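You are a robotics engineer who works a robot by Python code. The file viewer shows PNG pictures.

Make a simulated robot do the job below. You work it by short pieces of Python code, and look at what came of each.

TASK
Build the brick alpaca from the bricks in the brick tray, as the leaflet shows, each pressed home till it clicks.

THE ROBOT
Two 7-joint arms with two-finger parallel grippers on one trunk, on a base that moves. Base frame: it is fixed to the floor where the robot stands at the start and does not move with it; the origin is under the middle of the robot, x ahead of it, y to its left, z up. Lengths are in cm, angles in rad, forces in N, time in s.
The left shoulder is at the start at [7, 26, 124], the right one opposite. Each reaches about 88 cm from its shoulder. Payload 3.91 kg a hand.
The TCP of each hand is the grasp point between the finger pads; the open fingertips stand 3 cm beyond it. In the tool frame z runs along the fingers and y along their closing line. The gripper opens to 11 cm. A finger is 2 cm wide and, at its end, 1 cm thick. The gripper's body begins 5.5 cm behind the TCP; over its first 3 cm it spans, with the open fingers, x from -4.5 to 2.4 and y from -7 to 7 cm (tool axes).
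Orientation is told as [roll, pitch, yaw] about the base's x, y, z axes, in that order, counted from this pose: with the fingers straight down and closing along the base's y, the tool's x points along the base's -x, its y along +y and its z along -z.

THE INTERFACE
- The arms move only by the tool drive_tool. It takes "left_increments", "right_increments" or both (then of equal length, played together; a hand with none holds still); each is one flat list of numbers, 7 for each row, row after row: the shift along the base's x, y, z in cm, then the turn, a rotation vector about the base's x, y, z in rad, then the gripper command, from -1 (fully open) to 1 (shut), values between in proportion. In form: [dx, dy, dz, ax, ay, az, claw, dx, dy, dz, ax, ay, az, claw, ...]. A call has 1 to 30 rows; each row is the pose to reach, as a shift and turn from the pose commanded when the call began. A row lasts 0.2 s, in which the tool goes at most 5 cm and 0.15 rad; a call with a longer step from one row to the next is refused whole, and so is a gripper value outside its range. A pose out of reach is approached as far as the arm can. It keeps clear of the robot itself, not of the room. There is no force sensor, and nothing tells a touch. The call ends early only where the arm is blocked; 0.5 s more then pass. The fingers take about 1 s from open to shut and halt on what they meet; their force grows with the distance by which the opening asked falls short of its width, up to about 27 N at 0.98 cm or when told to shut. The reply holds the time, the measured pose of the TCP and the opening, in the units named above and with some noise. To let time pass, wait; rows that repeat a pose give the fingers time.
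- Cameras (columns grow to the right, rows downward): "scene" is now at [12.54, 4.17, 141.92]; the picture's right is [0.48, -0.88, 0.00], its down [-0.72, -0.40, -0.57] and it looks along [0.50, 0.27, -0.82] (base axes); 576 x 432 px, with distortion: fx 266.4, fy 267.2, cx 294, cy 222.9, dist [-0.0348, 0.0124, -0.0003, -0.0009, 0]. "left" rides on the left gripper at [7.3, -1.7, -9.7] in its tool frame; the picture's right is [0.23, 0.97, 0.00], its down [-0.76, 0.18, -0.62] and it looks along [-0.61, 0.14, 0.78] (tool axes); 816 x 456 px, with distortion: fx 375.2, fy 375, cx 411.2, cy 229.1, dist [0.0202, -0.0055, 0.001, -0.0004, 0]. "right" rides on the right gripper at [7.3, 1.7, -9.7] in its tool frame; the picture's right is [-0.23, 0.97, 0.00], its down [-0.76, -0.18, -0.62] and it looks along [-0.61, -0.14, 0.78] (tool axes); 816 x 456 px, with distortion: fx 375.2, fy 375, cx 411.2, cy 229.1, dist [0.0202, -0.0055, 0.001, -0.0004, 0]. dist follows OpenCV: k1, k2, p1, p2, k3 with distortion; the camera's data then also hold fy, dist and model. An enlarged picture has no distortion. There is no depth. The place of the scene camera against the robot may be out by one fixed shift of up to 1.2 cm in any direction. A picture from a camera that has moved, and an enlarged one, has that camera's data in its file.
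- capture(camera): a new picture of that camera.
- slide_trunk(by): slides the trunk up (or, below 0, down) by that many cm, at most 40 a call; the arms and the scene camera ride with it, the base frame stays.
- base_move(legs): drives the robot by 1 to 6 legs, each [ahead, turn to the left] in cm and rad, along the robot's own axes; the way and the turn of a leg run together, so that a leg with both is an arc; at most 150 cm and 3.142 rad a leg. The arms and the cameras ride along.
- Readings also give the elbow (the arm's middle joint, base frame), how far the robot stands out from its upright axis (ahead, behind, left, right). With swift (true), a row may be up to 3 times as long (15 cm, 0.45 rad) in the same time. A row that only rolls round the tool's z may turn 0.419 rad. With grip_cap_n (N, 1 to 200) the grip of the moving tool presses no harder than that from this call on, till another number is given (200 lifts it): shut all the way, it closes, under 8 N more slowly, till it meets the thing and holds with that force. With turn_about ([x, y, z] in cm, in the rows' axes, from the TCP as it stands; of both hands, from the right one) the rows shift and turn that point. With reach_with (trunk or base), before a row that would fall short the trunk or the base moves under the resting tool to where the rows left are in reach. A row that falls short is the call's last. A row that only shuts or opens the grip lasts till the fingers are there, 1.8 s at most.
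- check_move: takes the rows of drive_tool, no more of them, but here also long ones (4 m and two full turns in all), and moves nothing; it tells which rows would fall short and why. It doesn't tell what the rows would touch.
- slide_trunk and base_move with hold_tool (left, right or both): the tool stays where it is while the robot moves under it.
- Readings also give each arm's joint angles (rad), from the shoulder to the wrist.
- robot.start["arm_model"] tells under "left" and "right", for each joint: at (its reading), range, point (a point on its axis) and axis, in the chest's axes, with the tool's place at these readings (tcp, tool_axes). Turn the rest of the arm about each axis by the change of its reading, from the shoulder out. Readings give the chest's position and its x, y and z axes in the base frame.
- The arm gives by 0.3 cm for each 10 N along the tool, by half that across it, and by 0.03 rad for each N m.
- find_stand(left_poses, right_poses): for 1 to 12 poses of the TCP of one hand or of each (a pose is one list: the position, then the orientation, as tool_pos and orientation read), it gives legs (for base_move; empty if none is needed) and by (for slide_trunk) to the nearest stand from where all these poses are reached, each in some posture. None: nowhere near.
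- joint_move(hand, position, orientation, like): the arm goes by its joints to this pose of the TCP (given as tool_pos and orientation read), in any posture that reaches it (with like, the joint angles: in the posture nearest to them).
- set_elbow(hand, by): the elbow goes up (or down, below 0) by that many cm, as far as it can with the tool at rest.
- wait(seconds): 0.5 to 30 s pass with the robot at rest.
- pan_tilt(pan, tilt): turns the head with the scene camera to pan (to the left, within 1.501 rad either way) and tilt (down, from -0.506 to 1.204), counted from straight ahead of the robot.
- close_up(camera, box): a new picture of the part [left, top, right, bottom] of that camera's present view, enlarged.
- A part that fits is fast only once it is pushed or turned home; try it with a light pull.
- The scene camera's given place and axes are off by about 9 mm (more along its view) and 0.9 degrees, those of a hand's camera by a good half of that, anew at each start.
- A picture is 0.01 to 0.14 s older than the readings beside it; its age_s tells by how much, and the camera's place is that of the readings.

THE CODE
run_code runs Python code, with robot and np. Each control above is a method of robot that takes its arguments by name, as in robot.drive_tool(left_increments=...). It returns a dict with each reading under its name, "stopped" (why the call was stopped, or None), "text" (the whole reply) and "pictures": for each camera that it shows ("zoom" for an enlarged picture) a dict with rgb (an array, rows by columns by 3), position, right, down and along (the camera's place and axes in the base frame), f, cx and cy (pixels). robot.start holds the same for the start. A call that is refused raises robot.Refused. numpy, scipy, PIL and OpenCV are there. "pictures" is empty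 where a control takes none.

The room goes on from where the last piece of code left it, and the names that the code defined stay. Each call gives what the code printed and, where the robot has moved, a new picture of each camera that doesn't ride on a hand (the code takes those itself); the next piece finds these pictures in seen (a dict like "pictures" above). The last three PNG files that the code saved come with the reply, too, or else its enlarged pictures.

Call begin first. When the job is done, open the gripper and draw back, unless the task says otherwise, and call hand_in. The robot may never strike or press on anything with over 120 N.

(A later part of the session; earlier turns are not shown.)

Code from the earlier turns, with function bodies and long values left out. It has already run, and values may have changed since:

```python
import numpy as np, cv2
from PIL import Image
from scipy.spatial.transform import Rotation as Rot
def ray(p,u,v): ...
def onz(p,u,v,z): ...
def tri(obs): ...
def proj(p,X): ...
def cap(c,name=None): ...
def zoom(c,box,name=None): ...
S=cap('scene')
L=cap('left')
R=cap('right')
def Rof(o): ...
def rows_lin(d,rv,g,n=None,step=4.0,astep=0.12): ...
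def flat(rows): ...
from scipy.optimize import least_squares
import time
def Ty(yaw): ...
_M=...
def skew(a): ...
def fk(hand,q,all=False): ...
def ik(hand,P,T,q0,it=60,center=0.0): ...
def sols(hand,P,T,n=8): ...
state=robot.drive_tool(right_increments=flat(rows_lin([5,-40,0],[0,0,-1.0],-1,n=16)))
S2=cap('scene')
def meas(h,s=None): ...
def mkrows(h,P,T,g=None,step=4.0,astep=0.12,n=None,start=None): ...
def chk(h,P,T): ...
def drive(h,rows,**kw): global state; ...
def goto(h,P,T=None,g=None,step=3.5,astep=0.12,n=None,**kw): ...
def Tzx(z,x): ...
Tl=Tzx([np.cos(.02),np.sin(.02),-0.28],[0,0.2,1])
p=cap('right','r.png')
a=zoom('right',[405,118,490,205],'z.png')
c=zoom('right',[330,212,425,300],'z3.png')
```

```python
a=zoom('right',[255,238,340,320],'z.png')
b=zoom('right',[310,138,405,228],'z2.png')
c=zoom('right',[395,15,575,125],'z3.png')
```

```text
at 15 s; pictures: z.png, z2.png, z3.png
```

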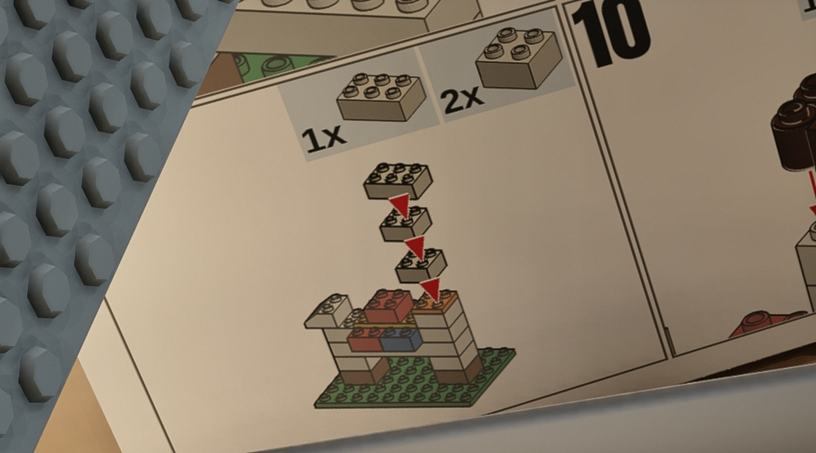

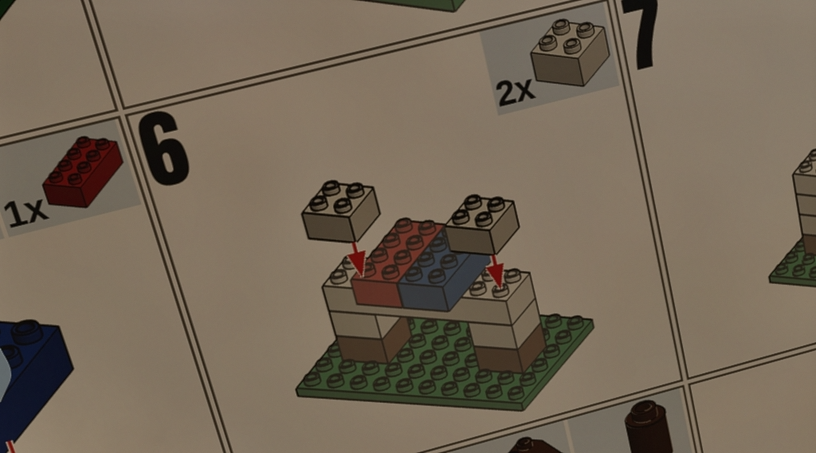

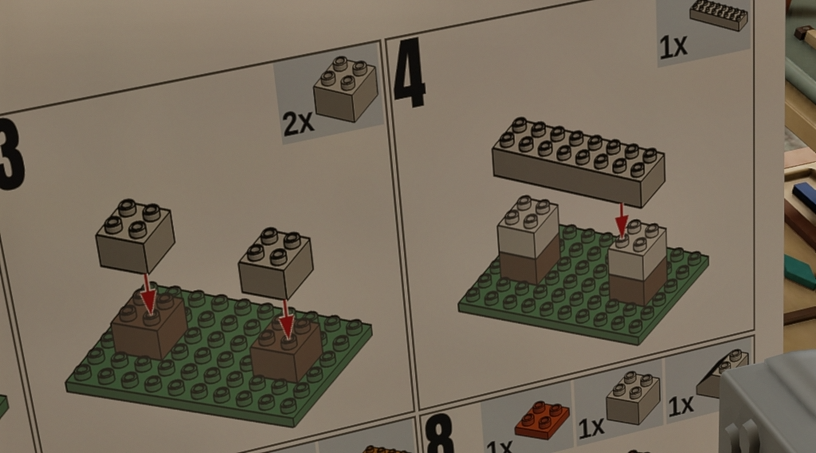

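```python
goto('right',[58,-8,118],Tzx([1,0.1,-0.5],[0,0,1]))
goto('right',[44,-14,112],Ty(-2.8))
TH=0.333
Rt=Rot.from_euler('z',TH).as_matrix()
parts={'w1':(207,198),'w28':(219,211),'b1':(244,198),'op':(276,203),'r1':(293,210),'yp':(271,226),'w23':(238,232),'b2':(190,243),'w2':(221,249),'w3':(190,267),'w4':(237,276),
'w5':(324,274),'w6':(343,269),'bs':(327,294),'red24':(377,284),'ws':(380,255),'blue':(383,232),'red22':(339,238),'w7':(345,220),'r2':(364,212),'plate':(279,268)}
PP={}
for k,uv in parts.items():
    X=onz(S2,*uv,84.5);PP[k]=X;print(k,X[:2].round(1),(Rt.T@X)[:2].round(1))
for uv in [(155,277),(403,321),(398,206),(202,185),(527,349),(160,287)]:
    print(uv,(Rt.T@onz(S2,*uv,82.5)).round(1))
print(state['text'])
```

```text
w1 [50.4 59.6] [67.2 39.9]
w28 [47.9 52.4] [62.4 33.9]
b1 [56.7 48.3] [69.3 27.1]
op [60.1 37.3] [69.  15.6]
r1 [60.3 30.8] [67.   9.4]
yp [51.2 33.9] [59.4 15.3]
w23 [44.2 41.9] [55.4 25.1]
b2 [33.6 52.6] [49.  38.7]
w2 [36.6 42.8] [48.6 28.5]
w3 [27.4 47.1] [41.3 35.6]
w4 [31.8 33.4] [40.9 21.2]
w5 [44.3 11.8] [45.8 -3.4]
w6 [48.4  7.6] [48.2 -8.7]
bs [39.4  8.5] [40.  -4.8]
red24 [48.8 -2.7] [ 45.2 -18.5]
ws [58.  -0.5] [ 54.7 -19.4]
blue [66.4  1.3] [ 63.2 -20.5]
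red22 [57.6 12.8] [58.6 -6.7]
w7 [64.9 13.8] [65.9 -8.2]
r2 [71.1  9.4] [ 70.2 -14.3]
plate [39.7 24.1] [45.4  9.8]
(155, 277) [37.2 45.7 82.5]
(403, 321) [ 36.6 -26.   82.5]
(398, 206) [ 76.5 -26.5  82.5]
(202, 185) [74.4 45.1 82.5]
(527, 349) [ 34.6 -57.4  82.5]
(160, 287) [34.6 42.8 82.5]
t: 19.7
left_tool_pos: [32.24, 48.49, 112.29]
left_orientation: [0.0, 0.0, 0.001]
left_width: 10.99
left_joint angles: [-0.417, 2.086, -0.058, 2.299, -0.881, 0.037, 2.409]
left_elbow: [17.0, 58.93, 153.7]
right_tool_pos: [44.03, -14.07, 112.15]
right_orientation: [0.002, 0.001, -2.804]
right_width: 10.98
right_joint angles: [1.873, 0.337, -1.988, 2.089, -1.161, 0.094, -0.194]
right_elbow: [42.39, -35.84, 147.58]
right joints allow a turn about the tool's z of: [3.142, -2.793]
trunk travel left (down, up): [-89.0, 5.0]
robot x, y, heading: [0.11, 0.15, -0.004]
stands out: [54.0, 28.4, 67.5, 42.8]
chest position: [0.07, 0.03, 138.06]
chest axes: [[1.0, 0.0, -0.0002], [0.0, 1.0, -0.0003], [0.0002, 0.0003, 1.0]]
head pan, tilt: [0.503, 0.965]
at 20 s; pictures: scene
```

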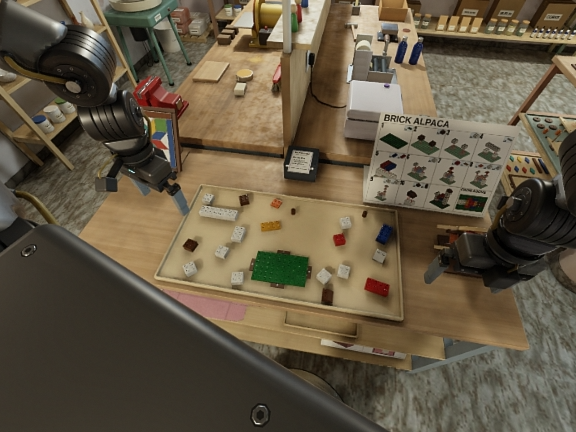

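```python
seeds=[np.array(s) for s in ([1.87,0.34,-1.99,2.09,-1.16,0.09,0],[1.7,0.1,-2.1,1.3,-0.9,-0.6,0],[0.9,0.2,0,1.0,0,-1.3,0],[0.5,1.2,-0.6,1.6,-0.9,-0.8,0],[0,2.1,0,2.1,-0.9,0,0])]
def best(hand,P):
    b=None
    for s in seeds:
        for yaw in (np.pi,):
            q,e=ik(hand,np.array(P,float),Ty(yaw),s,it=50,center=0.02)
            if e<0.1:
                rg=_M[hand]['rg'];m=np.min(np.minimum(q-rg[:,0],rg[:,1]-q)[:6])
                if b is None or m>b[0]: b=(m,q)
    return b
for z in (-20,-28,-36,-44,-52):
  print('z',z,' y=',(-40,-26,-12,0,8,16))
  for x in (36,42,50,58,64,68):
    print(x,['%.2f'%b[0] if b else ' -- ' for y in (-40,-26,-12,0,8,16) for b in [best('right',[x,y,z])]])
```

```text
z -20  y= (-40, -26, -12, 0, 8, 16)
36 ['0.13', '0.02', '0.14', '0.34', '0.16', ' -- ']
42 ['0.28', '0.24', '0.35', '0.36', '0.17', ' -- ']
50 ['0.23', '0.33', '0.41', '0.34', '0.14', ' -- ']
58 ['0.25', '0.32', '0.37', '0.26', '0.01', ' -- ']
64 ['0.23', '0.29', '0.33', '0.10', ' -- ', ' -- ']
68 ['0.13', '0.24', '0.19', ' -- ', ' -- ', ' -- ']
z -28  y= (-40, -26, -12, 0, 8, 16)
36 ['0.18', '0.06', '0.18', '0.30', '0.13', ' -- ']
42 ['0.25', '0.29', '0.39', '0.34', '0.16', ' -- ']
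50 ['0.29', '0.35', '0.41', '0.34', '0.14', ' -- ']
58 ['0.30', '0.35', '0.38', '0.26', '0.00', ' -- ']
64 ['0.29', '0.33', '0.35', '0.09', ' -- ', ' -- ']
68 ['0.23', '0.30', '0.24', ' -- ', ' -- ', ' -- ']
z -36  y= (-40, -26, -12, 0, 8, 16)
36 ['0.29', '0.19', '0.30', '0.28', '0.12', ' -- ']
42 ['0.32', '0.36', '0.40', '0.33', '0.14', ' -- ']
50 ['0.35', '0.38', '0.40', '0.33', '0.12', ' -- ']
58 ['0.36', '0.38', '0.39', '0.24', ' -- ', ' -- ']
64 ['0.35', '0.36', '0.36', '0.04', ' -- ', ' -- ']
68 ['0.31', '0.35', '0.16', ' -- ', ' -- ', ' -- ']
z -44  y= (-40, -26, -12, 0, 8, 16)
36 ['0.39', '0.37', '0.38', '0.30', '0.13', ' -- ']
42 ['0.40', '0.40', '0.40', '0.33', '0.14', ' -- ']
50 ['0.42', '0.41', '0.41', '0.31', '0.10', ' -- ']
58 ['0.42', '0.41', '0.40', '0.19', '0.02', ' -- ']
64 ['0.42', '0.40', '0.34', '0.11', ' -- ', ' -- ']
68 ['0.45', '0.32', '0.13', ' -- ', ' -- ', ' -- ']
z -52  y= (-40, -26, -12, 0, 8, 16)
36 ['0.52', '0.44', '0.39', '0.33', '0.15', '0.02']
42 ['0.50', '0.45', '0.41', '0.34', '0.14', ' -- ']
50 ['0.50', '0.46', '0.42', '0.29', '0.09', ' -- ']
58 ['0.49', '0.46', '0.42', '0.17', ' -- ', ' -- ']
64 ['0.47', '0.50', '0.31', ' -- ', ' -- ', ' -- ']
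68 [' -- ', ' -- ', ' -- ', ' -- ', ' -- ', ' -- ']
at 20 s; pictures: none, as the robot has not moved
```

```python
r=robot.pan_tilt(pan=0.0,tilt=1.2);A=cap('scene','z.png')
r=robot.pan_tilt(pan=-1.0,tilt=1.0);B=cap('scene','z2.png')
r=robot.pan_tilt(pan=1.5,tilt=0.6);C=cap('scene')
```

```text
at 25 s; pictures: scene, z.png, z2.png
```

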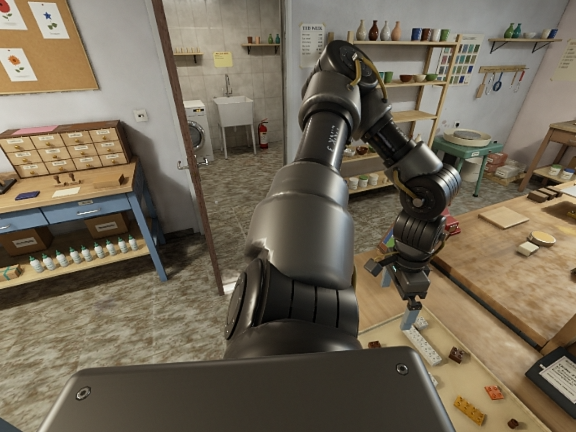

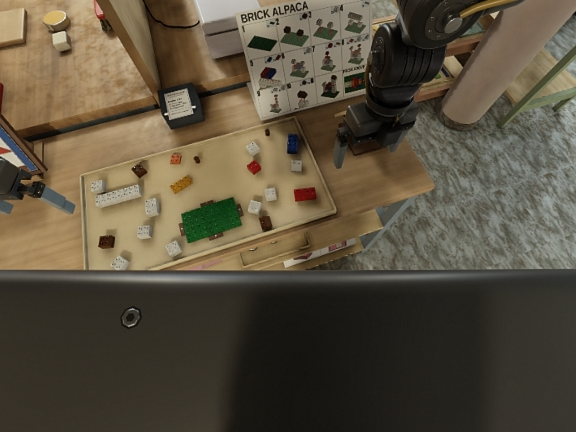

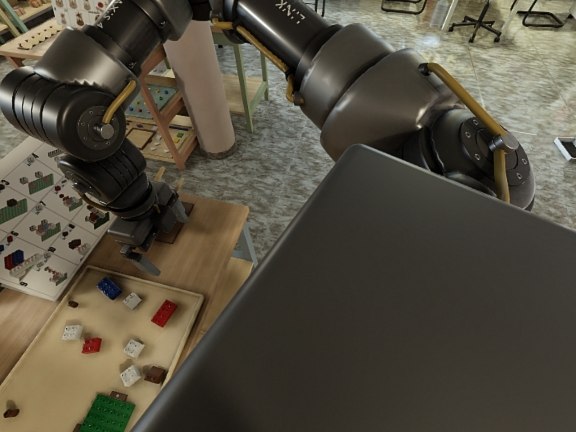

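```python
r=robot.pan_tilt(pan=0.5,tilt=1.1)
D=zoom('scene',[230,260,430,410],'z.png')
X,e=tri([(S,464,351),(S2,445,360),(A,382,226)]);print(Rt.T@X,e)
X,e=tri([(S,576,337),(S2,527,349),(A,436,187)]);print(Rt.T@X,e)
for z in (10,20,30,40):
    print(z,[np.linalg.norm(onz(S,*uv,z)[:2]).round(1) for uv in [(283,365),(310,368),(335,383),(352,403)]])
```

```text
[ 35.261 -50.472  52.155] [0.38, 0.43, 0.06]
[ 34.705 -58.308  81.802] [0.25, 0.32, 0.44]
10 [np.float64(28.0), np.float64(28.3), np.float64(28.9), np.float64(29.8)]
20 [np.float64(26.8), np.float64(27.2), np.float64(27.6), np.float64(28.2)]
30 [np.float64(25.7), np.float64(26.0), np.float64(26.3), np.float64(26.6)]
40 [np.float64(24.5), np.float64(24.9), np.float64(24.9), np.float64(25.0)]
at 27 s; pictures: scene, z.png
```

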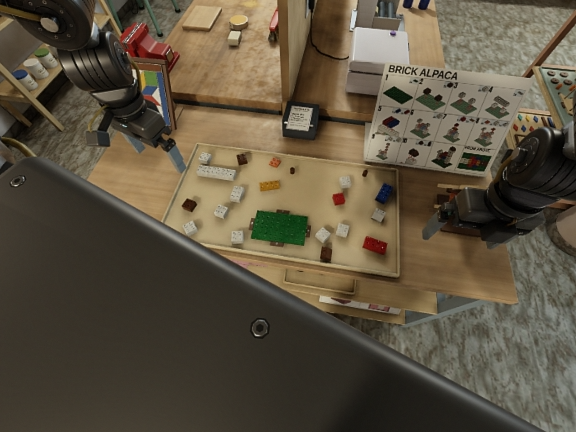

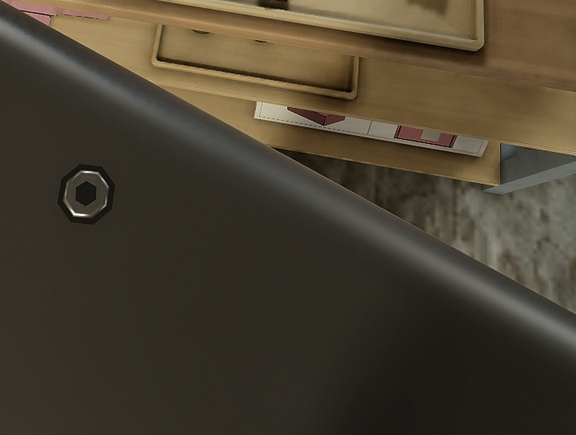

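```python
print(onz(C,218,297,0),onz(C,163,280,0))
state=robot.base_move(legs=[[0,1.68],[10,0],[0,-1.345]]);print(state['text'])
state=robot.pan_tilt(pan=0.0,tilt=0.95)
CMD={h:meas(h) for h in ('left','right')}
```

```text
[-41.832 148.421   0.   ] [-89.366 168.967   0.   ]
t: 35.8
left_tool_pos: [13.1, 66.31, 112.31]
left_orientation: [-0.001, -0.001, 0.34]
left_width: 10.99
left_joint angles: [-0.417, 2.084, -0.058, 2.299, -0.881, 0.037, 2.409]
left_elbow: [-4.42, 71.44, 153.67]
right_tool_pos: [45.06, 11.36, 112.15]
right_orientation: [0.005, -0.002, -2.466]
right_width: 10.98
right_joint angles: [1.871, 0.332, -1.988, 2.087, -1.166, 0.096, -0.192]
right_elbow: [50.89, -9.43, 147.75]
trunk travel left (down, up): [-89.1, 4.9]
robot x, y, heading: [-1.26, 9.85, 0.341]
stands out: [54.0, 28.4, 67.5, 42.6]
chest position: [-1.18, 10.11, 138.13]
chest axes: [[0.9429, 0.333, 0.0], [-0.333, 0.9429, -0.0008], [-0.0002, 0.0008, 1.0]]
head pan, tilt: [0.497, 1.1]
at 37 s; pictures: scene
```

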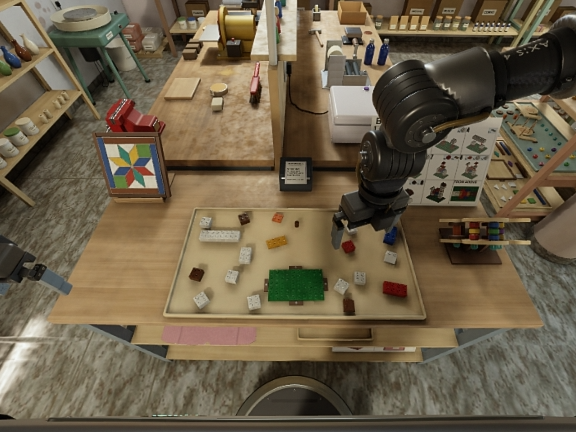

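```python
state=robot.slide_trunk(by=-7,hold_tool='both')
CMD={h:meas(h) for h in ('left','right')}
HD=0.341;Rw=Rot.from_euler('z',HD).as_matrix();OW=np.array([-1.26,9.85,0])
def w2b(x,y,z): return OW+Rw@np.array([x,y,z],float)
def b2w(P): return Rw.T@(np.array(P)-OW)
def Tw(a): return Ty(HD+a)
print(b2w(PP['plate']))
P=w2b(45,-1,99);print(chk('right',P,Tw(np.pi)))
goto('right',P,Tw(np.pi));print(state['text'])
p=cap('right','r.png')
```

```text
[43.39  -0.289 84.5  ]
every row is in reach
t: 40.8
left_tool_pos: [13.07, 66.21, 112.41]
left_orientation: [0.001, -0.001, 0.34]
left_width: 10.99
left_joint angles: [-0.195, 2.169, -0.096, 2.323, -0.939, 0.22, 2.426]
left_elbow: [-6.98, 68.8, 151.68]
right_tool_pos: [41.38, 23.93, 98.85]
right_orientation: [0.0, 0.002, -2.801]
right_width: 10.98
right_joint angles: [1.696, -0.017, -1.979, 1.751, -1.147, 0.049, 0.182]
right_elbow: [48.23, 3.73, 134.82]
right joints allow a turn about the tool's z of: [2.793, -3.316]
trunk travel left (down, up): [-82.1, 11.9]
robot x, y, heading: [-1.26, 9.84, 0.341]
stands out: [54.8, 28.4, 65.8, 32.5]
chest position: [-1.1, 10.07, 131.62]
chest axes: [[0.9428, 0.3335, -0.0001], [-0.3335, 0.9428, 0.0], [0.0001, 0.0, 1.0]]
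head pan, tilt: [0.0, 0.949]
at 41 s; pictures: scene, r.png
```

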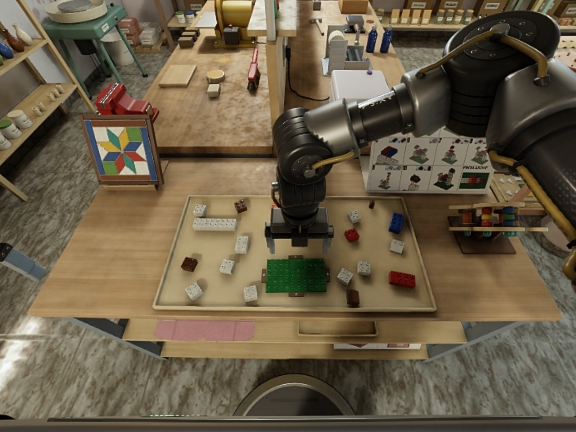

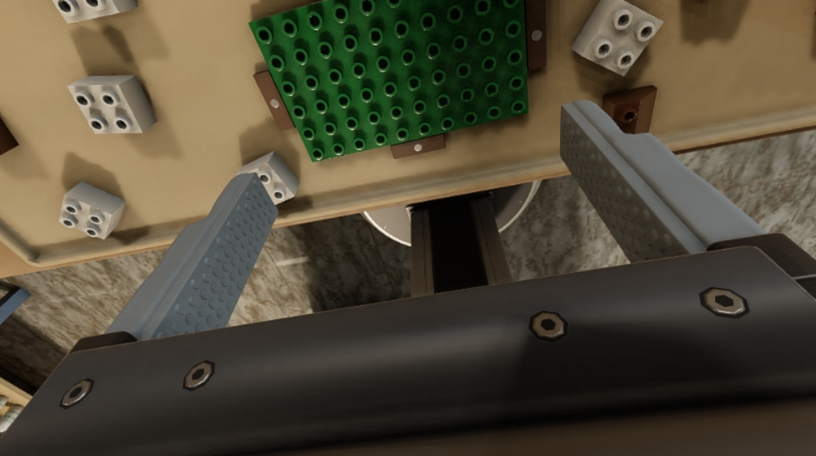

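```python
goto('right',w2b(48,-1,95),Tw(np.pi))
p=cap('right','r.png')
z=zoom('right',[230,20,560,240],'z.png')
print({k:v for k,v in z.items() if k!='rgb'})
ps=[cap('right') for i in range(8)]
print(np.array([np.r_[q['position'],q['along']] for q in ps]))
t0=time.time()
ms=[robot.wait(seconds=0.5) for i in range(6)]
print(time.time()-t0)
print(np.array([np.r_[m['right_tool_pos'],m['right_orientation']] for m in ms]),CMD['right'][0])
```

```text
{'position': array([ 52.  ,  25.73, 104.78]), 'right': array([ 0.112, -0.994,  0.001]), 'down': array([-0.778, -0.087,  0.622]), 'along': array([-0.618, -0.07 , -0.783]), 'f': 774.7, 'cx': 440.8, 'cy': 430.1, 'age_s': 0.116}
[[ 52.     25.73  104.78   -0.618  -0.07   -0.783]
 [ 52.     25.73  104.78   -0.618  -0.07   -0.783]
 [ 52.     25.73  104.78   -0.618  -0.07   -0.783]
 [ 52.     25.73  104.78   -0.618  -0.07   -0.783]
 [ 52.     25.73  104.78   -0.618  -0.07   -0.783]
 [ 52.     25.73  104.78   -0.618  -0.07   -0.783]
 [ 52.     25.73  104.78   -0.618  -0.07   -0.783]
 [ 52.     25.73  104.78   -0.618  -0.07   -0.783]]
3.6678667068481445
[[44.26  24.88  94.97   0.002  0.002 -2.8  ]
 [44.26  24.87  94.98   0.002  0.002 -2.801]
 [44.26  24.87  94.98   0.     0.002 -2.801]
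 [44.25  24.87  94.98   0.     0.002 -2.8  ]
 [44.25  24.87  94.98   0.     0.002 -2.8  ]
 [44.25  24.87  94.98   0.     0.002 -2.8  ]] [44.311 24.96  95.   ]
at 45 s; pictures: scene, r.png, z.png
```

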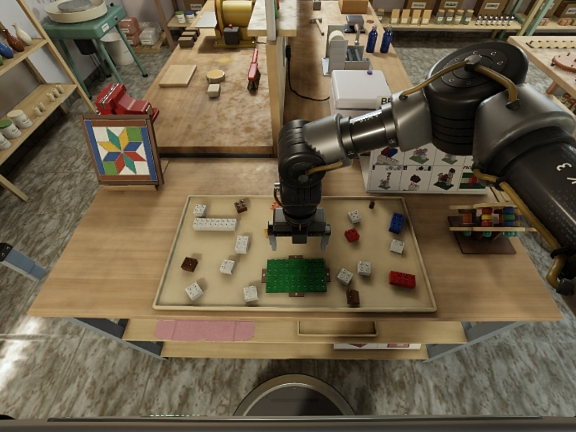

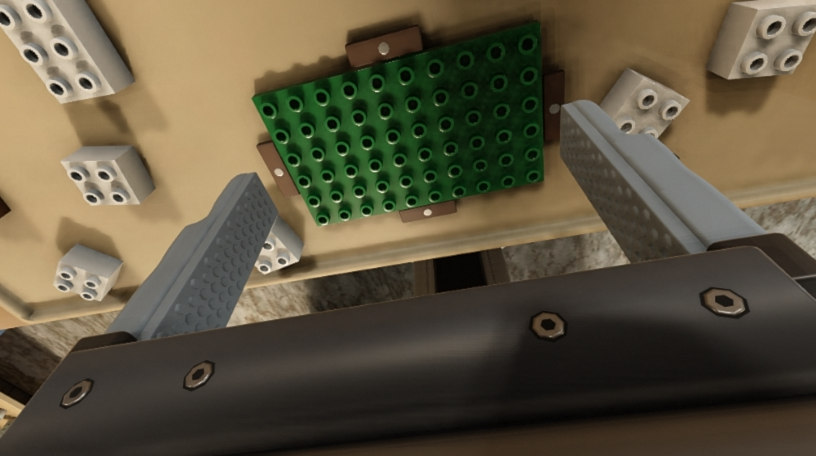

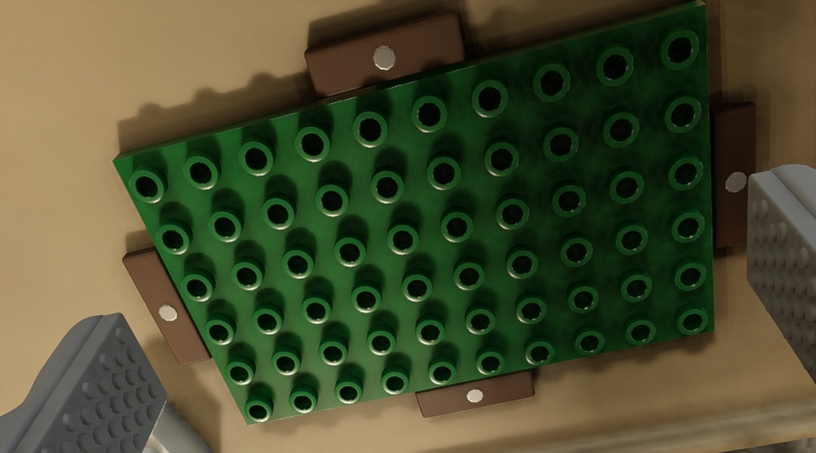

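```python
def orth(M):
    u,s,vt=np.linalg.svd(M);return u@vt
def nominalHE(h):
    p=robot.start  # first captures L,R were taken at the start pose
    c={'left':L,'right':R}[h];P,T=meas(h,robot.start)
    Rc=orth(np.stack([c['right'],c['down'],c['along']],1))
    return T.T@(np.array(c['position'])-P),T.T@Rc
HE={h:nominalHE(h) for h in ('left','right')};HE0=dict(HE);print(HE)
def view(h,box=None,name=None):
    p=zoom(h,box,name) if box is not None else cap(h,name)
    p=dict(p);p['tool']=meas(h);p['hand']=h;p['width']=state[h+'_width'];p['raw']=(np.array(p['position']),orth(np.stack([p['right'],p['down'],p['along']],1)))
    return recam(p)
def recam(p,he=None):
    t,Rh=he or HE[p['hand']];P,T=p['tool'];Rc=T@Rh
    p['position']=P+T@t;p['right'],p['down'],p['along']=Rc.T
    return p
def rectify(p,O,ex,ey,half,res=60,hy=None):
    hy=hy or half
    xs=np.arange(-int(half*res),int(half*res)+1)/res;ys=np.arange(-int(hy*res),int(hy*res)+1)/res
    X=O+xs[None,:,None]*ex+ys[:,None,None]*ey
    uv=fproj(p,X.reshape(-1,3)).reshape(len(ys),len(xs),2).astype(np.float32)
    return cv2.remap(p['rgb'],uv[...,0],uv[...,1],cv2.INTER_CUBIC)
def fproj(p,X):
    X=np.atleast_2d(X)-p['position'];zc=X@p['along'];x=X@p['right']/zc;y=X@p['down']/zc
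    if 'dist' in p:
        k1,k2,p1,p2,k3=p['dist'];r2=x*x+y*y;k=1+k1*r2+k2*r2*r2
        x,y=x*k+2*p1*x*y+p2*(r2+2*x*x),y*k+p1*(r2+2*y*y)+2*p2*x*y
    return np.stack([p['f']*x+p['cx'],p.get('fy',p['f'])*y+p['cy']],1)
state=ms[-1]
z=view('right',[230,20,560,240])
PIT=1.6
# plate frame: x along columns (to the robot's right), y along rows (away), z up; origin centre at stud tops
obj=np.array([[-4.5,2.5,0],[4.5,2.5,0],[4.5,-2.5,0],[-4.5,-2.5,0]])*PIT
img=np.array([(147,186),(680,48),(692,320),(258,409)],float)
def fitpose(p,obj,img,x0):
    f=lambda x:(fproj(p,obj@Rot.from_euler('z',x[3]).as_matrix().T+x[:3])-img).ravel()
    s=least_squares(f,x0);return s.x,s.fun
x,e=fitpose(z,obj,img,[40,24,83.5,HD-np.pi/2]);print(x,e)
Rp=Rot.from_euler('z',x[3]).as_matrix();PL=x
Image.fromarray(rectify(z,x[:3],Rp[:,0],-Rp[:,1],8.5,60,5.5)).save('z.png')
```

```text
{'left': (array([ 7.232, -1.703, -9.7  ]), array([[ 0.226, -0.762, -0.607],
       [ 0.974,  0.178,  0.141],
       [ 0.001, -0.623,  0.783]])), 'right': (array([ 7.322,  1.673, -9.797]), array([[-0.226, -0.762, -0.607],
       [ 0.974, -0.177, -0.141],
       [-0.   , -0.623,  0.782]]))}
[41.618 24.731 83.869 -1.214] [ 0.376 -1.388 -1.301 -0.172  0.874  0.885  0.36   0.972]
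at 45 s; pictures: z.png
```

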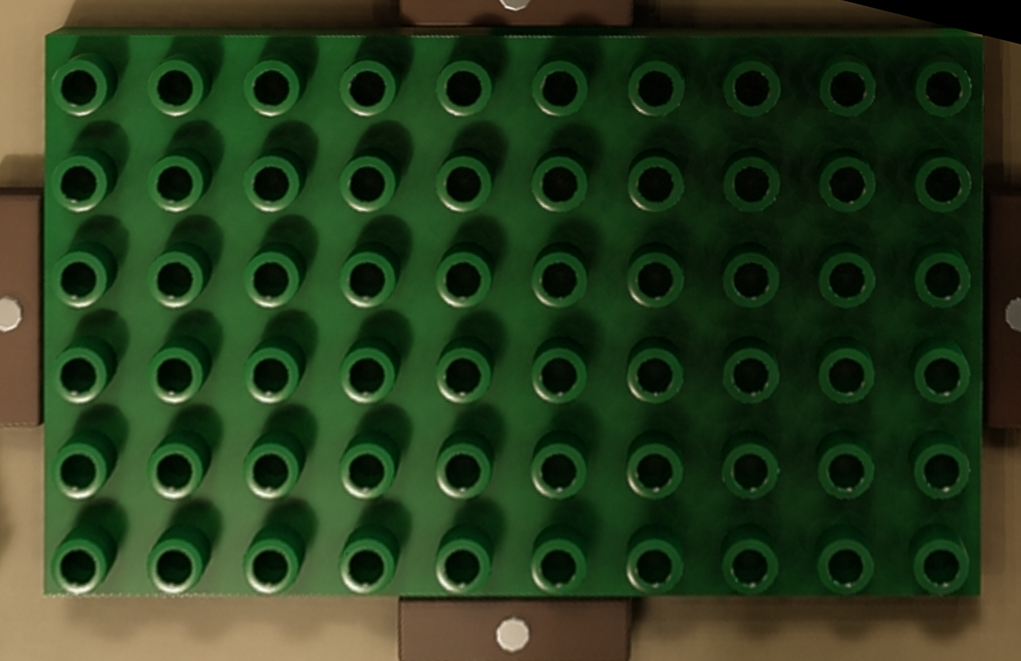

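```python
RES=60
def ringk(r,s=1.2):
    n=int(r*RES+4*s);y,x=np.mgrid[-n:n+1,-n:n+1].astype(np.float32);d=np.hypot(x,y)+1e-6
    w=np.exp(-(d-r*RES)**2/(2*s*s));w/=w.sum()
    return (w*x/d).astype(np.float32),(w*y/d).astype(np.float32)
KIN=ringk(0.30)
def studmap(rgb,K=None):
    K=K or KIN
    g=np.log(rgb.astype(np.float32).max(2)*0.5+rgb.astype(np.float32).mean(2)*0.5+6)
    g=cv2.GaussianBlur(g,(0,0),1.0)
    gx=cv2.Sobel(g,cv2.CV_32F,1,0)/8;gy=cv2.Sobel(g,cv2.CV_32F,0,1)/8
    m=np.hypot(gx,gy)+0.06
    return cv2.filter2D(gx/m,-1,K[0])+cv2.filter2D(gy/m,-1,K[1])
def peak(m,c,rad):
    y0,y1=max(1,int(c[1]-rad)),min(m.shape[0]-1,int(c[1]+rad)+1);x0,x1=max(1,int(c[0]-rad)),min(m.shape[1]-1,int(c[0]+rad)+1)
    s=m[y0:y1,x0:x1];j,i=np.unravel_index(s.argmax(),s.shape);j+=y0;i+=x0
    sp=lambda a,b,c: 0.5*(a-c)/(a-2*b+c) if a-2*b+c<-1e-9 else 0
    return np.array([i+np.clip(sp(m[j,i-1],m[j,i],m[j,i+1]),-1,1),j+np.clip(sp(m[j-1,i],m[j,i],m[j+1,i]),-1,1)]),float(m[j,i])
def grid(nx,ny): return np.array([[(i-(nx-1)/2)*PIT,(j-(ny-1)/2)*PIT,0] for j in range(ny) for i in range(nx)])
def findstuds(p,O,Rb,obj,search=0.7,local=0.15,thr=0.25):
    hx=np.abs(obj[:,0]).max()+search+0.6;hy=np.abs(obj[:,1]).max()+search+0.6
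    im=rectify(p,O,Rb[:,0],Rb[:,1],hx,RES,hy);m=studmap(im)
    c0=np.array([int(hx*RES),int(hy*RES)]);n=int(search*RES)
    acc=0
    for o in obj:
        i,j=np.round(c0+o[:2]*RES).astype(int);acc=acc+np.maximum(m[j-n:j+n+1,i-n:i+n+1],0)**2
    acc=cv2.GaussianBlur(acc,(0,0),2)
    j,i=np.unravel_index(acc.argmax(),acc.shape);off=np.array([i-n,j-n])
    out=[];H,W=p['rgb'].shape[:2]
    for k,o in enumerate(obj):
        c,s=peak(m,c0+o[:2]*RES+off,local*RES);xy=(c-c0)/RES
        uv=fproj(p,O+Rb[:,0]*xy[0]+Rb[:,1]*xy[1])[0]
        if s>thr and 12<uv[0]<W-12 and 12<uv[1]<H-12: out.append((k,uv,s))
    return out
GP=grid(10,6)
for r in (0.27,0.28,0.29,0.30,0.31,0.32):
    KIN=ringk(r);o=findstuds(z,PL[:3],Rp,GP)
    ks=[a[0] for a in o];uv=np.array([a[1] for a in o])
    K=np.array([[z['f'],0,z['cx']],[0,z['f'],z['cy']],[0,0,1]])
    ok,rv,tv=cv2.solvePnP(GP[ks],uv,K,None);e=cv2.projectPoints(GP[ks],rv,tv,K,None)[0][:,0]-uv
    print(r,len(o),np.mean([a[2] for a in o]).round(3),np.min([a[2] for a in o]).round(3),e.std(0))
```

```text
0.27 60 0.786 0.75 [0.08  0.104]
0.28 60 0.81 0.771 [0.094 0.115]
0.29 60 0.799 0.74 [0.121 0.148]
0.3 60 0.756 0.664 [0.168 0.196]
0.31 60 0.682 0.545 [0.246 0.256]
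0.32 60 0.586 0.403 [0.517 0.42 ]
at 45 s; pictures: none, as the robot has not moved
```

```python
KIN=ringk(0.28)
def lookpose(h,X,T,d,uv=(410,120)):
    t,Rh=HE[h];v=np.array([(uv[0]-411.2)/375,(uv[1]-229.1)/375,1]);v/=np.linalg.norm(v)
    return np.array(X)-T@(t+d*Rh@v)
def fullcam(h):
    return recam(dict(hand=h,tool=meas(h),f=375.2,fy=375.,cx=411.2,cy=229.1,dist=np.array([0.0202,-0.0055,0.001,-0.0004,0])))
def boxfor(h,pts,pad=12):
    uv=fproj(fullcam(h),np.array(pts));a=uv.min(0)-pad;b=uv.max(0)+pad
    return [int(max(0,a[0])),int(max(0,a[1])),int(min(816,b[0])),int(min(456,b[1]))]
def settle(s=0.5):
    global state
    state=robot.wait(seconds=s);return state
def reach(h,P,T): return 'every row' in chk(h,P,T)
CAL={'left':[],'right':[]}
def calview(h,a,tilt,d):
    T=Tw(a)@Rot.from_rotvec([tilt[0],tilt[1],0]).as_matrix()
    P=lookpose(h,PL[:3],T,d)
    if P[2]<92 or not reach(h,P,T): print('skip',a,tilt,d,b2w(P));return
    goto(h,P,T);settle()
    Rp=Rot.from_euler('z',PL[3]).as_matrix()
    p=view(h,boxfor(h,GP@Rp.T+PL[:3],20));o=findstuds(p,PL[:3],Rp,GP,local=0.2,thr=0.5)
    p['obs']=o;p['q']=state[h+'_joint angles'];CAL[h].append(p);print(a,tilt,d,b2w(P),len(o),meas(h)[0]-P)
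for a,tl,d in [(3.14,(0,0),22),(3.14,(0,0.4),24),(3.14,(0.3,0),26),(3.14,(-0.3,-0.1),26),(2.4,(0,0),25),(1.57,(0,0),22),(1.57,(0,0),30),(1.57,(0,0.35),24),(0.9,(0,0),24),(2.4,(0,0.1),32),(3.9,(0,0),24),(4.71,(0,0),22),(4.71,(0,0.35),26),(4.71,(0,0),30),(5.4,(0,0),24)]:
    calview('right',a,tl,d)
```

```text
3.14 (0, 0) 22 [46.188 -0.594 94.424] 59 [0.003 0.073 0.076]
3.14 (0, 0.4) 24 [41.974 -0.764 95.894] 60 [-0.113 -0.077 -0.054]
3.14 (0.3, 0) 26 [47.658 -5.135 97.3  ] 60 [ 0.009 -0.209 -0.04 ]
3.14 (-0.3, -0.1) 26 [49.071  3.247 97.379] 60 [-0.09  -0.011 -0.019]
2.4 (0, 0) 25 [46.427 -2.006 97.199] 55 [ 0.065 -0.136 -0.019]
1.57 (0, 0) 22 [45.108 -1.117 94.424] 48 [-0.004 -0.113 -0.034]
1.57 (0, 0) 30 [ 44.397  -4.071 101.824] 54 [ 0.078 -0.031  0.036]
1.57 (0, 0.35) 24 [44.934  2.491 96.05 ] 50 [-0.073 -0.025 -0.11 ]
0.9 (0, 0) 24 [44.072 -1.239 96.274] 44 [ 0.051 -0.091 -0.044]
2.4 (0, 0.1) 32 [ 46.44   -2.859 104.024] 59 [ 0.108 -0.137 -0.104]
3.9 (0, 0) 24 [46.817  0.414 96.274] 58 [-0.013  0.002  0.016]
4.71 (0, 0) 22 [45.666  0.486 94.424] 41 [-0.094 -0.1    0.036]
4.71 (0, 0.35) 26 [46.012 -3.064 98.041] 43 [-0.247 -0.17  -0.111]
4.71 (0, 0) 30 [ 46.382   3.439 101.824] 0 [ 0.019 -0.012 -0.114]
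5.4 (0, 0) 24 [44.76   1.164 96.274] 44 [-0.073 -0.176  0.036]
at 79 s; pictures: scene, 146_zoom.png, 150_zoom.png, 154_zoom.png
```

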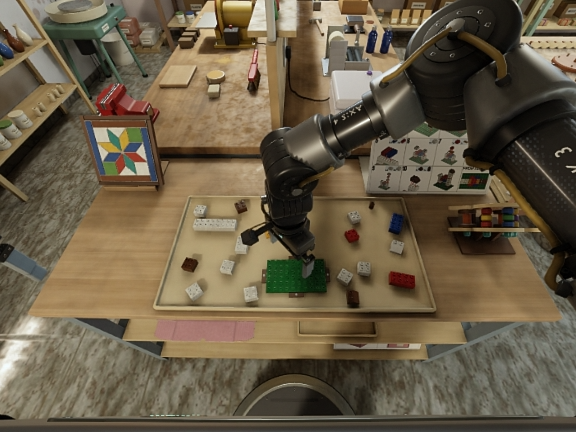

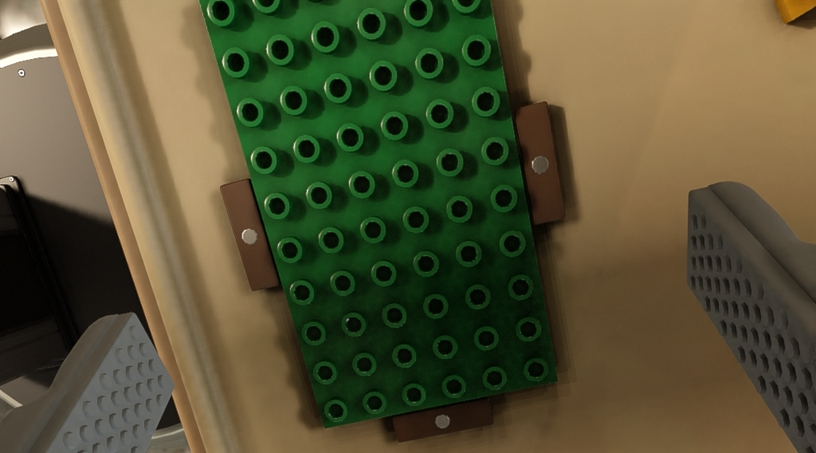

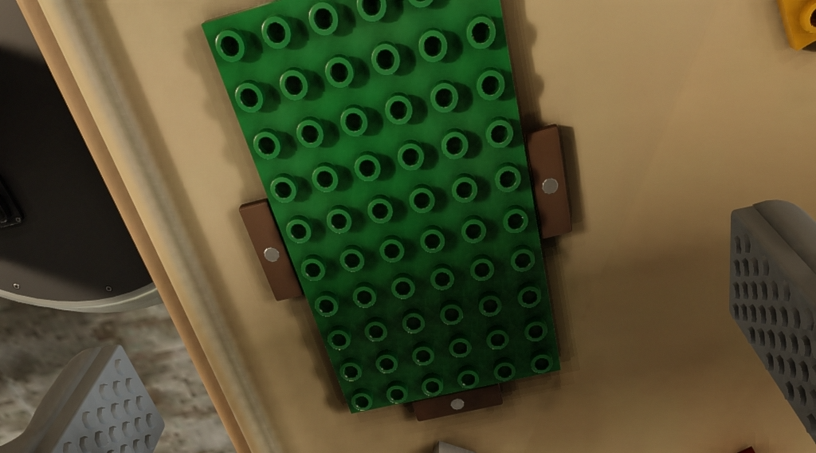

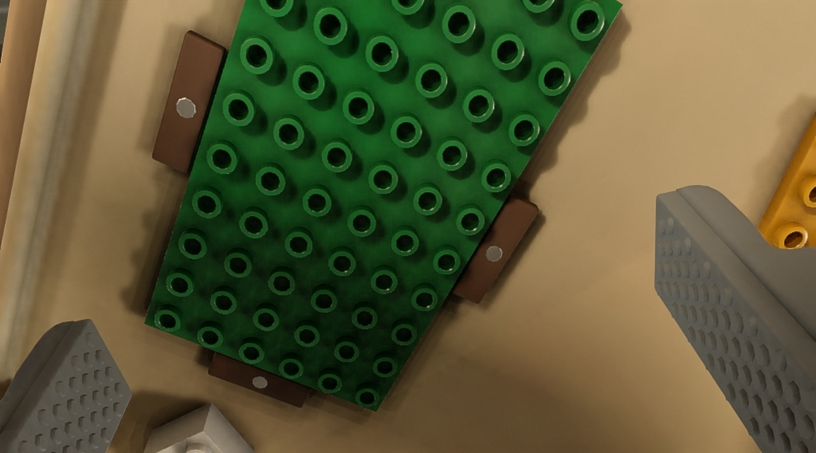

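```python
def heof(h,x):
    t,Rh=HE0[h];return t+x[:3],Rh@Rot.from_rotvec(x[3:6]).as_matrix()
def bundle(h,views,pl,fitf=False):
    def f(x):
        he=heof(h,x);Rp=Rot.from_euler('z',x[9]).as_matrix();r=[]
        for p in views:
            if not p['obs']: continue
            q=recam(dict(p),he);ks=[a[0] for a in p['obs']];uv=np.array([a[1] for a in p['obs']])
            r.append(((fproj(q,GP[ks]*(1+x[10]*fitf)@Rp.T+x[6:9])-uv)*1000/p['f']).ravel())
        return np.concatenate(r)
    s=least_squares(f,np.r_[np.zeros(6),pl,0],loss='soft_l1');return s.x,s.fun
def pnp(p,obj,obs):
    ks=[a[0] for a in obs];uv=np.array([a[1] for a in obs])
    K=np.array([[p['f'],0,p['cx']],[0,p['f'],p['cy']],[0,0,1]])
    ok,rv,tv=cv2.solvePnP(obj[ks],uv,K,None);e=cv2.projectPoints(obj[ks],rv,tv,K,None)[0][:,0]-uv
    Rc=np.stack([p['right'],p['down'],p['along']],1)
    return p['position']+Rc@tv.ravel(),Rc@cv2.Rodrigues(rv)[0],e.std()
x,e=bundle('right',CAL['right'][:8],PL);print(x,e.std())
for it in range(2):
    HE['right']=heof('right',x);PL=x[6:10];Rp=Rot.from_euler('z',PL[3]).as_matrix()
    for p in CAL['right']:
        recam(p);p['obs']=findstuds(p,PL[:3],Rp,GP,search=0.5,local=0.12,thr=0.6)
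    x,e=bundle('right',CAL['right'],PL);print(x,e.std())
HE['right']=heof('right',x);PL=x[6:10]
for p in CAL['right']:
    recam(p);O,Rb,s=pnp(p,GP,p['obs']);print(len(p['obs']),O-PL[:3],Rot.from_matrix(Rb@Rp.T).as_rotvec(),round(s,2))
print(bundle('right',CAL['right'],PL,True)[0])
```

```text
[-0.159 -0.82   0.411  0.006  0.009 -0.001 41.441 25.343 83.475 -1.211
  0.   ] 17.655631424189124
[-0.015 -0.985  0.617 -0.001  0.012  0.004 41.428 25.423 83.412 -1.214
  0.   ] 6.662951537619765
[-0.015 -0.984  0.617 -0.001  0.012  0.004 41.428 25.423 83.412 -1.214
  0.   ] 6.662150022128327
59 [-0.025  0.101 -0.082] [-0.004 -0.002  0.001] 0.11
60 [-0.022  0.002  0.093] [-0.002 -0.004  0.   ] 0.13
60 [ 0.023 -0.039  0.137] [-0.004 -0.007 -0.001] 0.12
60 [-0.01  -0.135 -0.328] [-0.007 -0.004  0.003] 0.1
Traceback (most recent call last):
  File "code32", line 27, in <module>
    recam(p);O,Rb,s=pnp(p,GP,p['obs']);print(len(p['obs']),O-PL[:3],Rot.from_matrix(Rb@Rp.T).as_rotvec(),round(s,2))
                    ~~~^^^^^^^^^^^^^^^
  File "code32", line 16, in pnp
    ok,rv,tv=cv2.solvePnP(obj[ks],uv,K,None);e=cv2.projectPoints(obj[ks],rv,tv,K,None)[0][:,0]-uv
             ~~~~~~~~~~~~^^^^^^^^^^^^^^^^^^^
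cv2.error: OpenCV(4.12.0) /io/opencv/modules/calib3d/src/solvepnp.cpp:835: error: (-215:Assertion failed) ( (npoints >= 4) || (npoints == 3 && flags == SOLVEPNP_ITERATIVE && useExtrinsicGuess) || (npoints >= 3 && flags == SOLVEPNP_SQPNP) ) && npoints == std::max(ipoints.checkVector(2, CV_32F), ipoints.checkVector(2, CV_64F)) in function 'solvePnPGeneric'
at 79 s; pictures: none, as the robot has not moved
```

```python
HE['right']=HE0['right'];PL=np.array([41.618,24.731,83.869,-1.214]);Rp=Rot.from_euler('z',PL[3]).as_matrix()
ims=[]
for p in CAL['right']:
    recam(p);p['obs']=findstuds(p,PL[:3],Rp,GP,search=1.0,local=0.25,thr=0.6)
    if len(p['obs'])>5:
        O,Rb,s=pnp(p,GP,p['obs']);print(len(p['obs']),Rp.T@(O-PL[:3]),Rot.from_matrix(Rb@Rp.T).as_rotvec(),round(s,2))
    im=rectify(p,PL[:3],Rp[:,0],-Rp[:,1],9.5,16,6.5).copy()
    for g in GP: cv2.circle(im,(int(152+g[0]*16),int(104+g[1]*16)),1,(255,0,0),-1)
    ims.append(im)
ims.append(ims[0]*0)
Image.fromarray(np.vstack([np.hstack(ims[i*4:i*4+4]) for i in range(4)])).save('z.png')
```

```text
59 [-0.105  0.153  0.073] [ 0.008 -0.002 -0.003] 0.11
60 [-0.033 -0.117  0.232] [ 0.01  -0.003  0.001] 0.13
60 [0.147 0.158 0.063] [ 0.007 -0.005 -0.006] 0.12
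60 [-0.134  0.171 -0.019] [ 0.005 -0.004 -0.002] 0.09
52 [-0.982  0.033  0.008] [ 0.008 -0.007 -0.005] 0.12
48 [ 0.927 -0.635  0.091] [-0.    -0.006 -0.003] 0.11
56 [ 0.915 -0.467  0.059] [ 0.001 -0.006 -0.003] 0.11
50 [-0.81  -0.652  0.209] [-0.001 -0.008 -0.004] 0.17
47 [0.831 0.549 0.051] [-0.007  0.    -0.005] 0.07
59 [0.593 0.091 0.04 ] [ 0.008 -0.007 -0.004] 0.13
58 [-0.515 -0.169  0.044] [ 0.005 -0.001 -0.002] 0.08
50 [ 0.93  -0.834  0.152] [ 0.003  0.001 -0.003] 0.09
52 [-0.581 -0.98   0.27 ] [ 0.005  0.003 -0.   ] 0.13
57 [-0.789 -0.652  0.029] [ 0.004  0.    -0.002] 0.09
44 [-0.402  0.237  0.06 ] [-0.002  0.004 -0.003] 0.1
at 79 s; pictures: z.png
```

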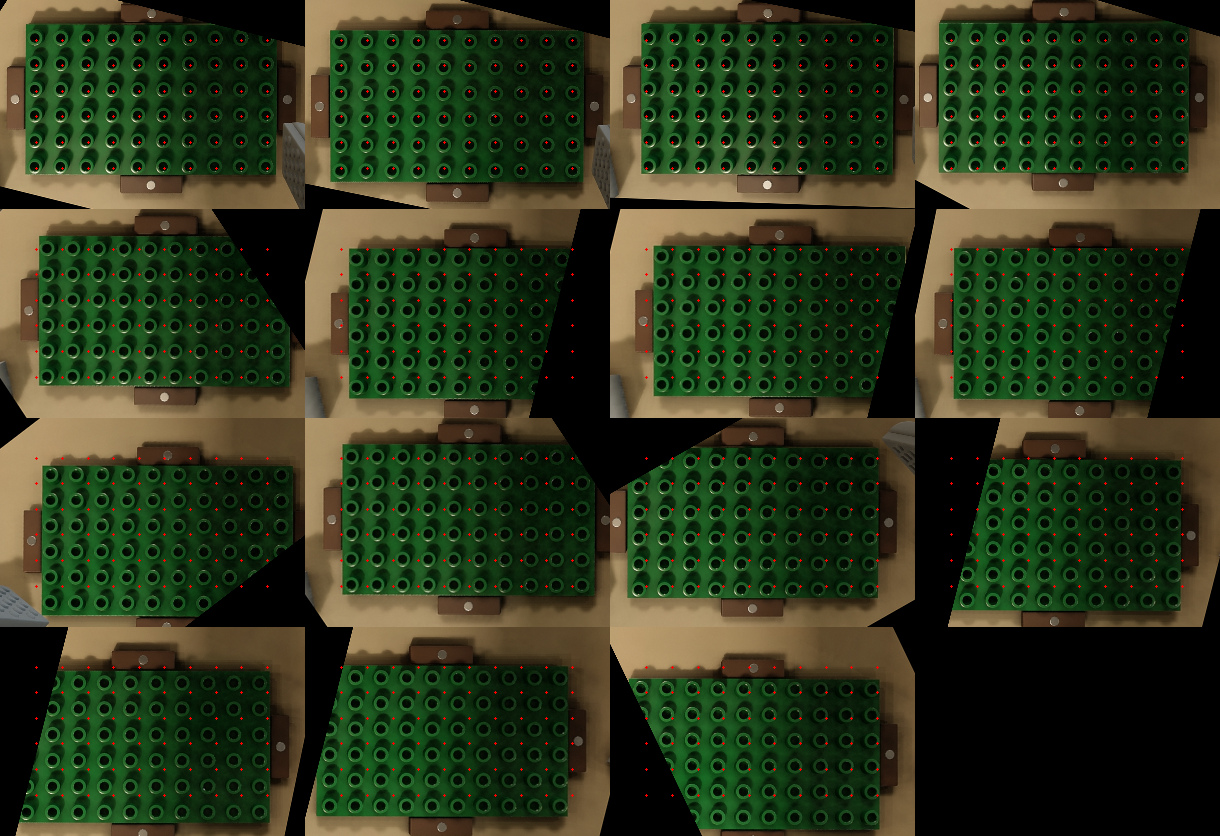

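```python
x=np.r_[-0.83,0,0,0,0,0,PL[:3]+Rp@np.array([0.1,-0.68,0.05]),PL[3],0]
for it in range(2):
    HE['right']=heof('right',x);PL=x[6:10];Rp=Rot.from_euler('z',PL[3]).as_matrix()
    for p in CAL['right']:
        recam(p);p['obs']=findstuds(p,PL[:3],Rp,GP,search=0.6,local=0.2,thr=0.6)
    x,e=bundle('right',CAL['right'],PL);print(x,e.std())
HE['right']=heof('right',x);PL=x[6:10];XR=x
for p in CAL['right']:
    recam(p);O,Rb,s=pnp(p,GP,p['obs']);print(len(p['obs']),O-PL[:3],Rot.from_matrix(Rb@Rp.T).as_rotvec(),round(s,2))
print(bundle('right',CAL['right'],PL,True)[0])
```

```text
[-0.528  0.019  0.529 -0.012  0.008  0.001 41.011 24.365 83.516 -1.213
  0.   ] 2.6813966334150576
[-0.528  0.019  0.529 -0.012  0.008  0.001 41.011 24.365 83.517 -1.213
  0.   ] 2.680563409361044
59 [ 0.002  0.118 -0.005] [-0.001  0.009 -0.   ] 0.11
60 [-0.029  0.02  -0.125] [0.001 0.007 0.002] 0.14
60 [ 0.011 -0.027 -0.028] [-0.001  0.004  0.001] 0.12
60 [-0.032  0.009  0.072] [-0.004  0.008 -0.002] 0.09
55 [ 0.012 -0.015 -0.06 ] [ 0.009  0.007 -0.002] 0.13
48 [-0.059 -0.015  0.008] [0.011 0.003 0.   ] 0.11
56 [0.019 0.138 0.012] [0.012 0.003 0.001] 0.11
50 [-0.081 -0.058 -0.117] [ 0.01   0.001 -0.002] 0.17
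54 [ 0.043  0.055 -0.03 ] [ 0.008 -0.    -0.001] 0.08
59 [ 0.008  0.013 -0.082] [ 0.009  0.007 -0.001] 0.14
58 [ 0.026 -0.022 -0.025] [-0.008  0.001  0.001] 0.08
50 [-0.008 -0.013  0.071] [-0.009 -0.007 -0.   ] 0.09
52 [-0.144 -0.005 -0.064] [-0.006 -0.007  0.001] 0.13
57 [ 0.189  0.082 -0.024] [-0.008 -0.008  0.001] 0.09
51 [-0.023 -0.033 -0.019] [-0.005 -0.009  0.   ] 0.11
[-0.464  0.038  0.345 -0.012  0.008  0.001 41.006 24.363 83.516 -1.213
  0.008]
at 79 s; pictures: none, as the robot has not moved
```

```python
def campnp(p,obj,obs,fs=1.0):
    ks=[a[0] for a in obs];uv=np.array([a[1] for a in obs])
    s=p['f']/375.2
    K=np.array([[p['f']*fs,0,p['cx']],[0,p['f']*fs,p['cy']],[0,0,1]])
    ok,rv,tv=cv2.solvePnP(obj[ks],uv,K,None);e=cv2.projectPoints(obj[ks],rv,tv,K,None)[0][:,0]-uv
    return tv.ravel(),cv2.Rodrigues(rv)[0],e.std()
def handeye(h,pl,fits=False):
    D=[(p['tool'],)+campnp(p,GP,p['obs'])[:2] for p in CAL[h] if len(p['obs'])>20]
    def f(x):
        t,Rh=heof(h,x);Rp=Rot.from_euler('z',x[9]).as_matrix()@Rot.from_rotvec([x[10],x[11],0]).as_matrix();r=[]
        for (P,T),tv,Rv in D:
            r.append(np.r_[(P+T@(t+Rh@tv*(1+x[12]*fits))-x[6:9])/0.06,Rot.from_matrix(T@Rh@Rv@Rp.T).as_rotvec()/0.0015])
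        return np.array(r).ravel()
    s=least_squares(f,np.r_[np.zeros(6),pl,0,0,0]);r=s.fun.reshape(-1,6)*np.r_[[.06]*3,[.0015]*3]
    cov=np.linalg.pinv(s.jac.T@s.jac)
    return s.x,r,np.sqrt(np.diag(cov))
np.set_printoptions(precision=4,suppress=True,linewidth=150)
x,r,sd=handeye('right',PL);print(x,sd,r,r.std(0),sep='\n')
x2,r2,sd=handeye('right',PL,True);print(x2,sd,r2.std(0),sep='\n')
for fs in (0.99,0.995,1,1.005,1.01): print(fs,np.mean([campnp(p,GP,p['obs'],fs)[2] for p in CAL['right']]))
```

```text
[-0.742   0.0296  0.4295 -0.0025  0.0055  0.0004 41.013  24.3834 83.5015 -1.2141  0.0024  0.0012  0.    ]
[0.0204 0.0239 0.0833 0.0004 0.0012 0.0017 0.0164 0.0164 0.0834 0.0021 0.0004 0.0004 0.    ]
[[-0.0143  0.0996  0.0299  0.0008  0.0022 -0.0001]
 [-0.0359  0.0058 -0.0976  0.0028  0.0003  0.0023]
 [ 0.0285 -0.0333 -0.0052  0.0007 -0.0021 -0.0017]
 [-0.0151  0.0062  0.0882 -0.0022  0.0005  0.0005]
 [ 0.0246 -0.0333 -0.0336  0.0034 -0.0006 -0.002 ]
 [-0.0622 -0.0177  0.0494 -0.0002  0.0008  0.0004]
 [ 0.0458  0.0676  0.0241  0.0011  0.001   0.0007]
 [-0.079  -0.0722 -0.0824 -0.0012 -0.0007 -0.002 ]
 [ 0.0452  0.0313  0.0081 -0.0038  0.0044 -0.0014]
 [ 0.082  -0.0257 -0.0743  0.0032  0.0001 -0.001 ]
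 [ 0.0209 -0.0333  0.0042 -0.0016 -0.0009  0.0014]
 [-0.009  -0.0462  0.1122 -0.0016 -0.002  -0.0001]
 [-0.1585 -0.0101 -0.03    0.0012 -0.0014  0.0014]
 [ 0.1587  0.1151 -0.012  -0.0005 -0.0026  0.0014]
 [-0.0319 -0.0537  0.0189 -0.0022  0.001   0.0001]]
[0.0712 0.0538 0.057  0.0021 0.0018 0.0013]
[-0.7763  0.0208  0.5221 -0.0025  0.0055  0.0004 41.0156 24.384  83.5018 -1.2141  0.0024  0.0012 -0.004 ]
[0.0498 0.0265 0.1481 0.0004 0.0012 0.0017 0.0168 0.0165 0.0834 0.0021 0.0004 0.0004 0.0053]
[0.0715 0.0548 0.0543 0.0021 0.0018 0.0013]
0.99 0.12807752006269355
0.995 0.10869173980997883
1 0.11245595555664588
1.005 0.13669623986999815
1.01 0.17330990539244914
at 79 s; pictures: none, as the robot has not moved
```

```python
HE['right']=heof('right',x);PL=x[6:10].copy();XR=x
goto('right',w2b(44,-3,104),Tw(4.3))
goto('right',w2b(40,-30,108),Tw(3.14))
print(chk('left',w2b(38,35,110),Tw(1.57)))
if reach('left',w2b(38,35,110),Tw(1.57)):
    goto('left',w2b(38,35,110),Tw(1.57))
    print(chk('left',w2b(45,5,104),Tw(3.1)))
print(state['text'])
```

```text
left hand would fall short: row 4, 5, 6, 7, 8, 9, 10, 11 (row 4: joint 7 at its end (1 is at the shoulder); short by 1.2 cm and 0.122 rad; another posture of the arm reaches the last pose; with reach_with the robot looks for a place from which the rows are in reach)
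t: 84.4
left_tool_pos: [13.09, 66.33, 112.35]
left_orientation: [-0.001, -0.001, 0.34]
left_width: 10.99
left_joint angles: [-0.19, 2.171, -0.096, 2.323, -0.942, 0.225, 2.426]
left_elbow: [-7.17, 68.89, 151.75]
right_tool_pos: [46.3, -4.98, 108.0]
right_orientation: [-0.002, 0.001, -2.803]
right_width: 10.98
right_joint angles: [2.002, 0.815, -2.059, 2.34, -1.246, 0.093, -0.099]
right_elbow: [47.34, -27.82, 141.8]
right joints allow a turn about the tool's z of: [2.967, -2.793]
trunk travel left (down, up): [-82.5, 11.5]
robot x, y, heading: [-1.26, 9.84, 0.341]
stands out: [49.9, 28.4, 65.9, 59.2]
chest position: [-1.12, 9.97, 131.46]
chest axes: [[0.9427, 0.3335, -0.0006], [-0.3335, 0.9427, -0.001], [0.0002, 0.0011, 1.0]]
head pan, tilt: [0.0, 0.949]
at 84 s; pictures: scene
```

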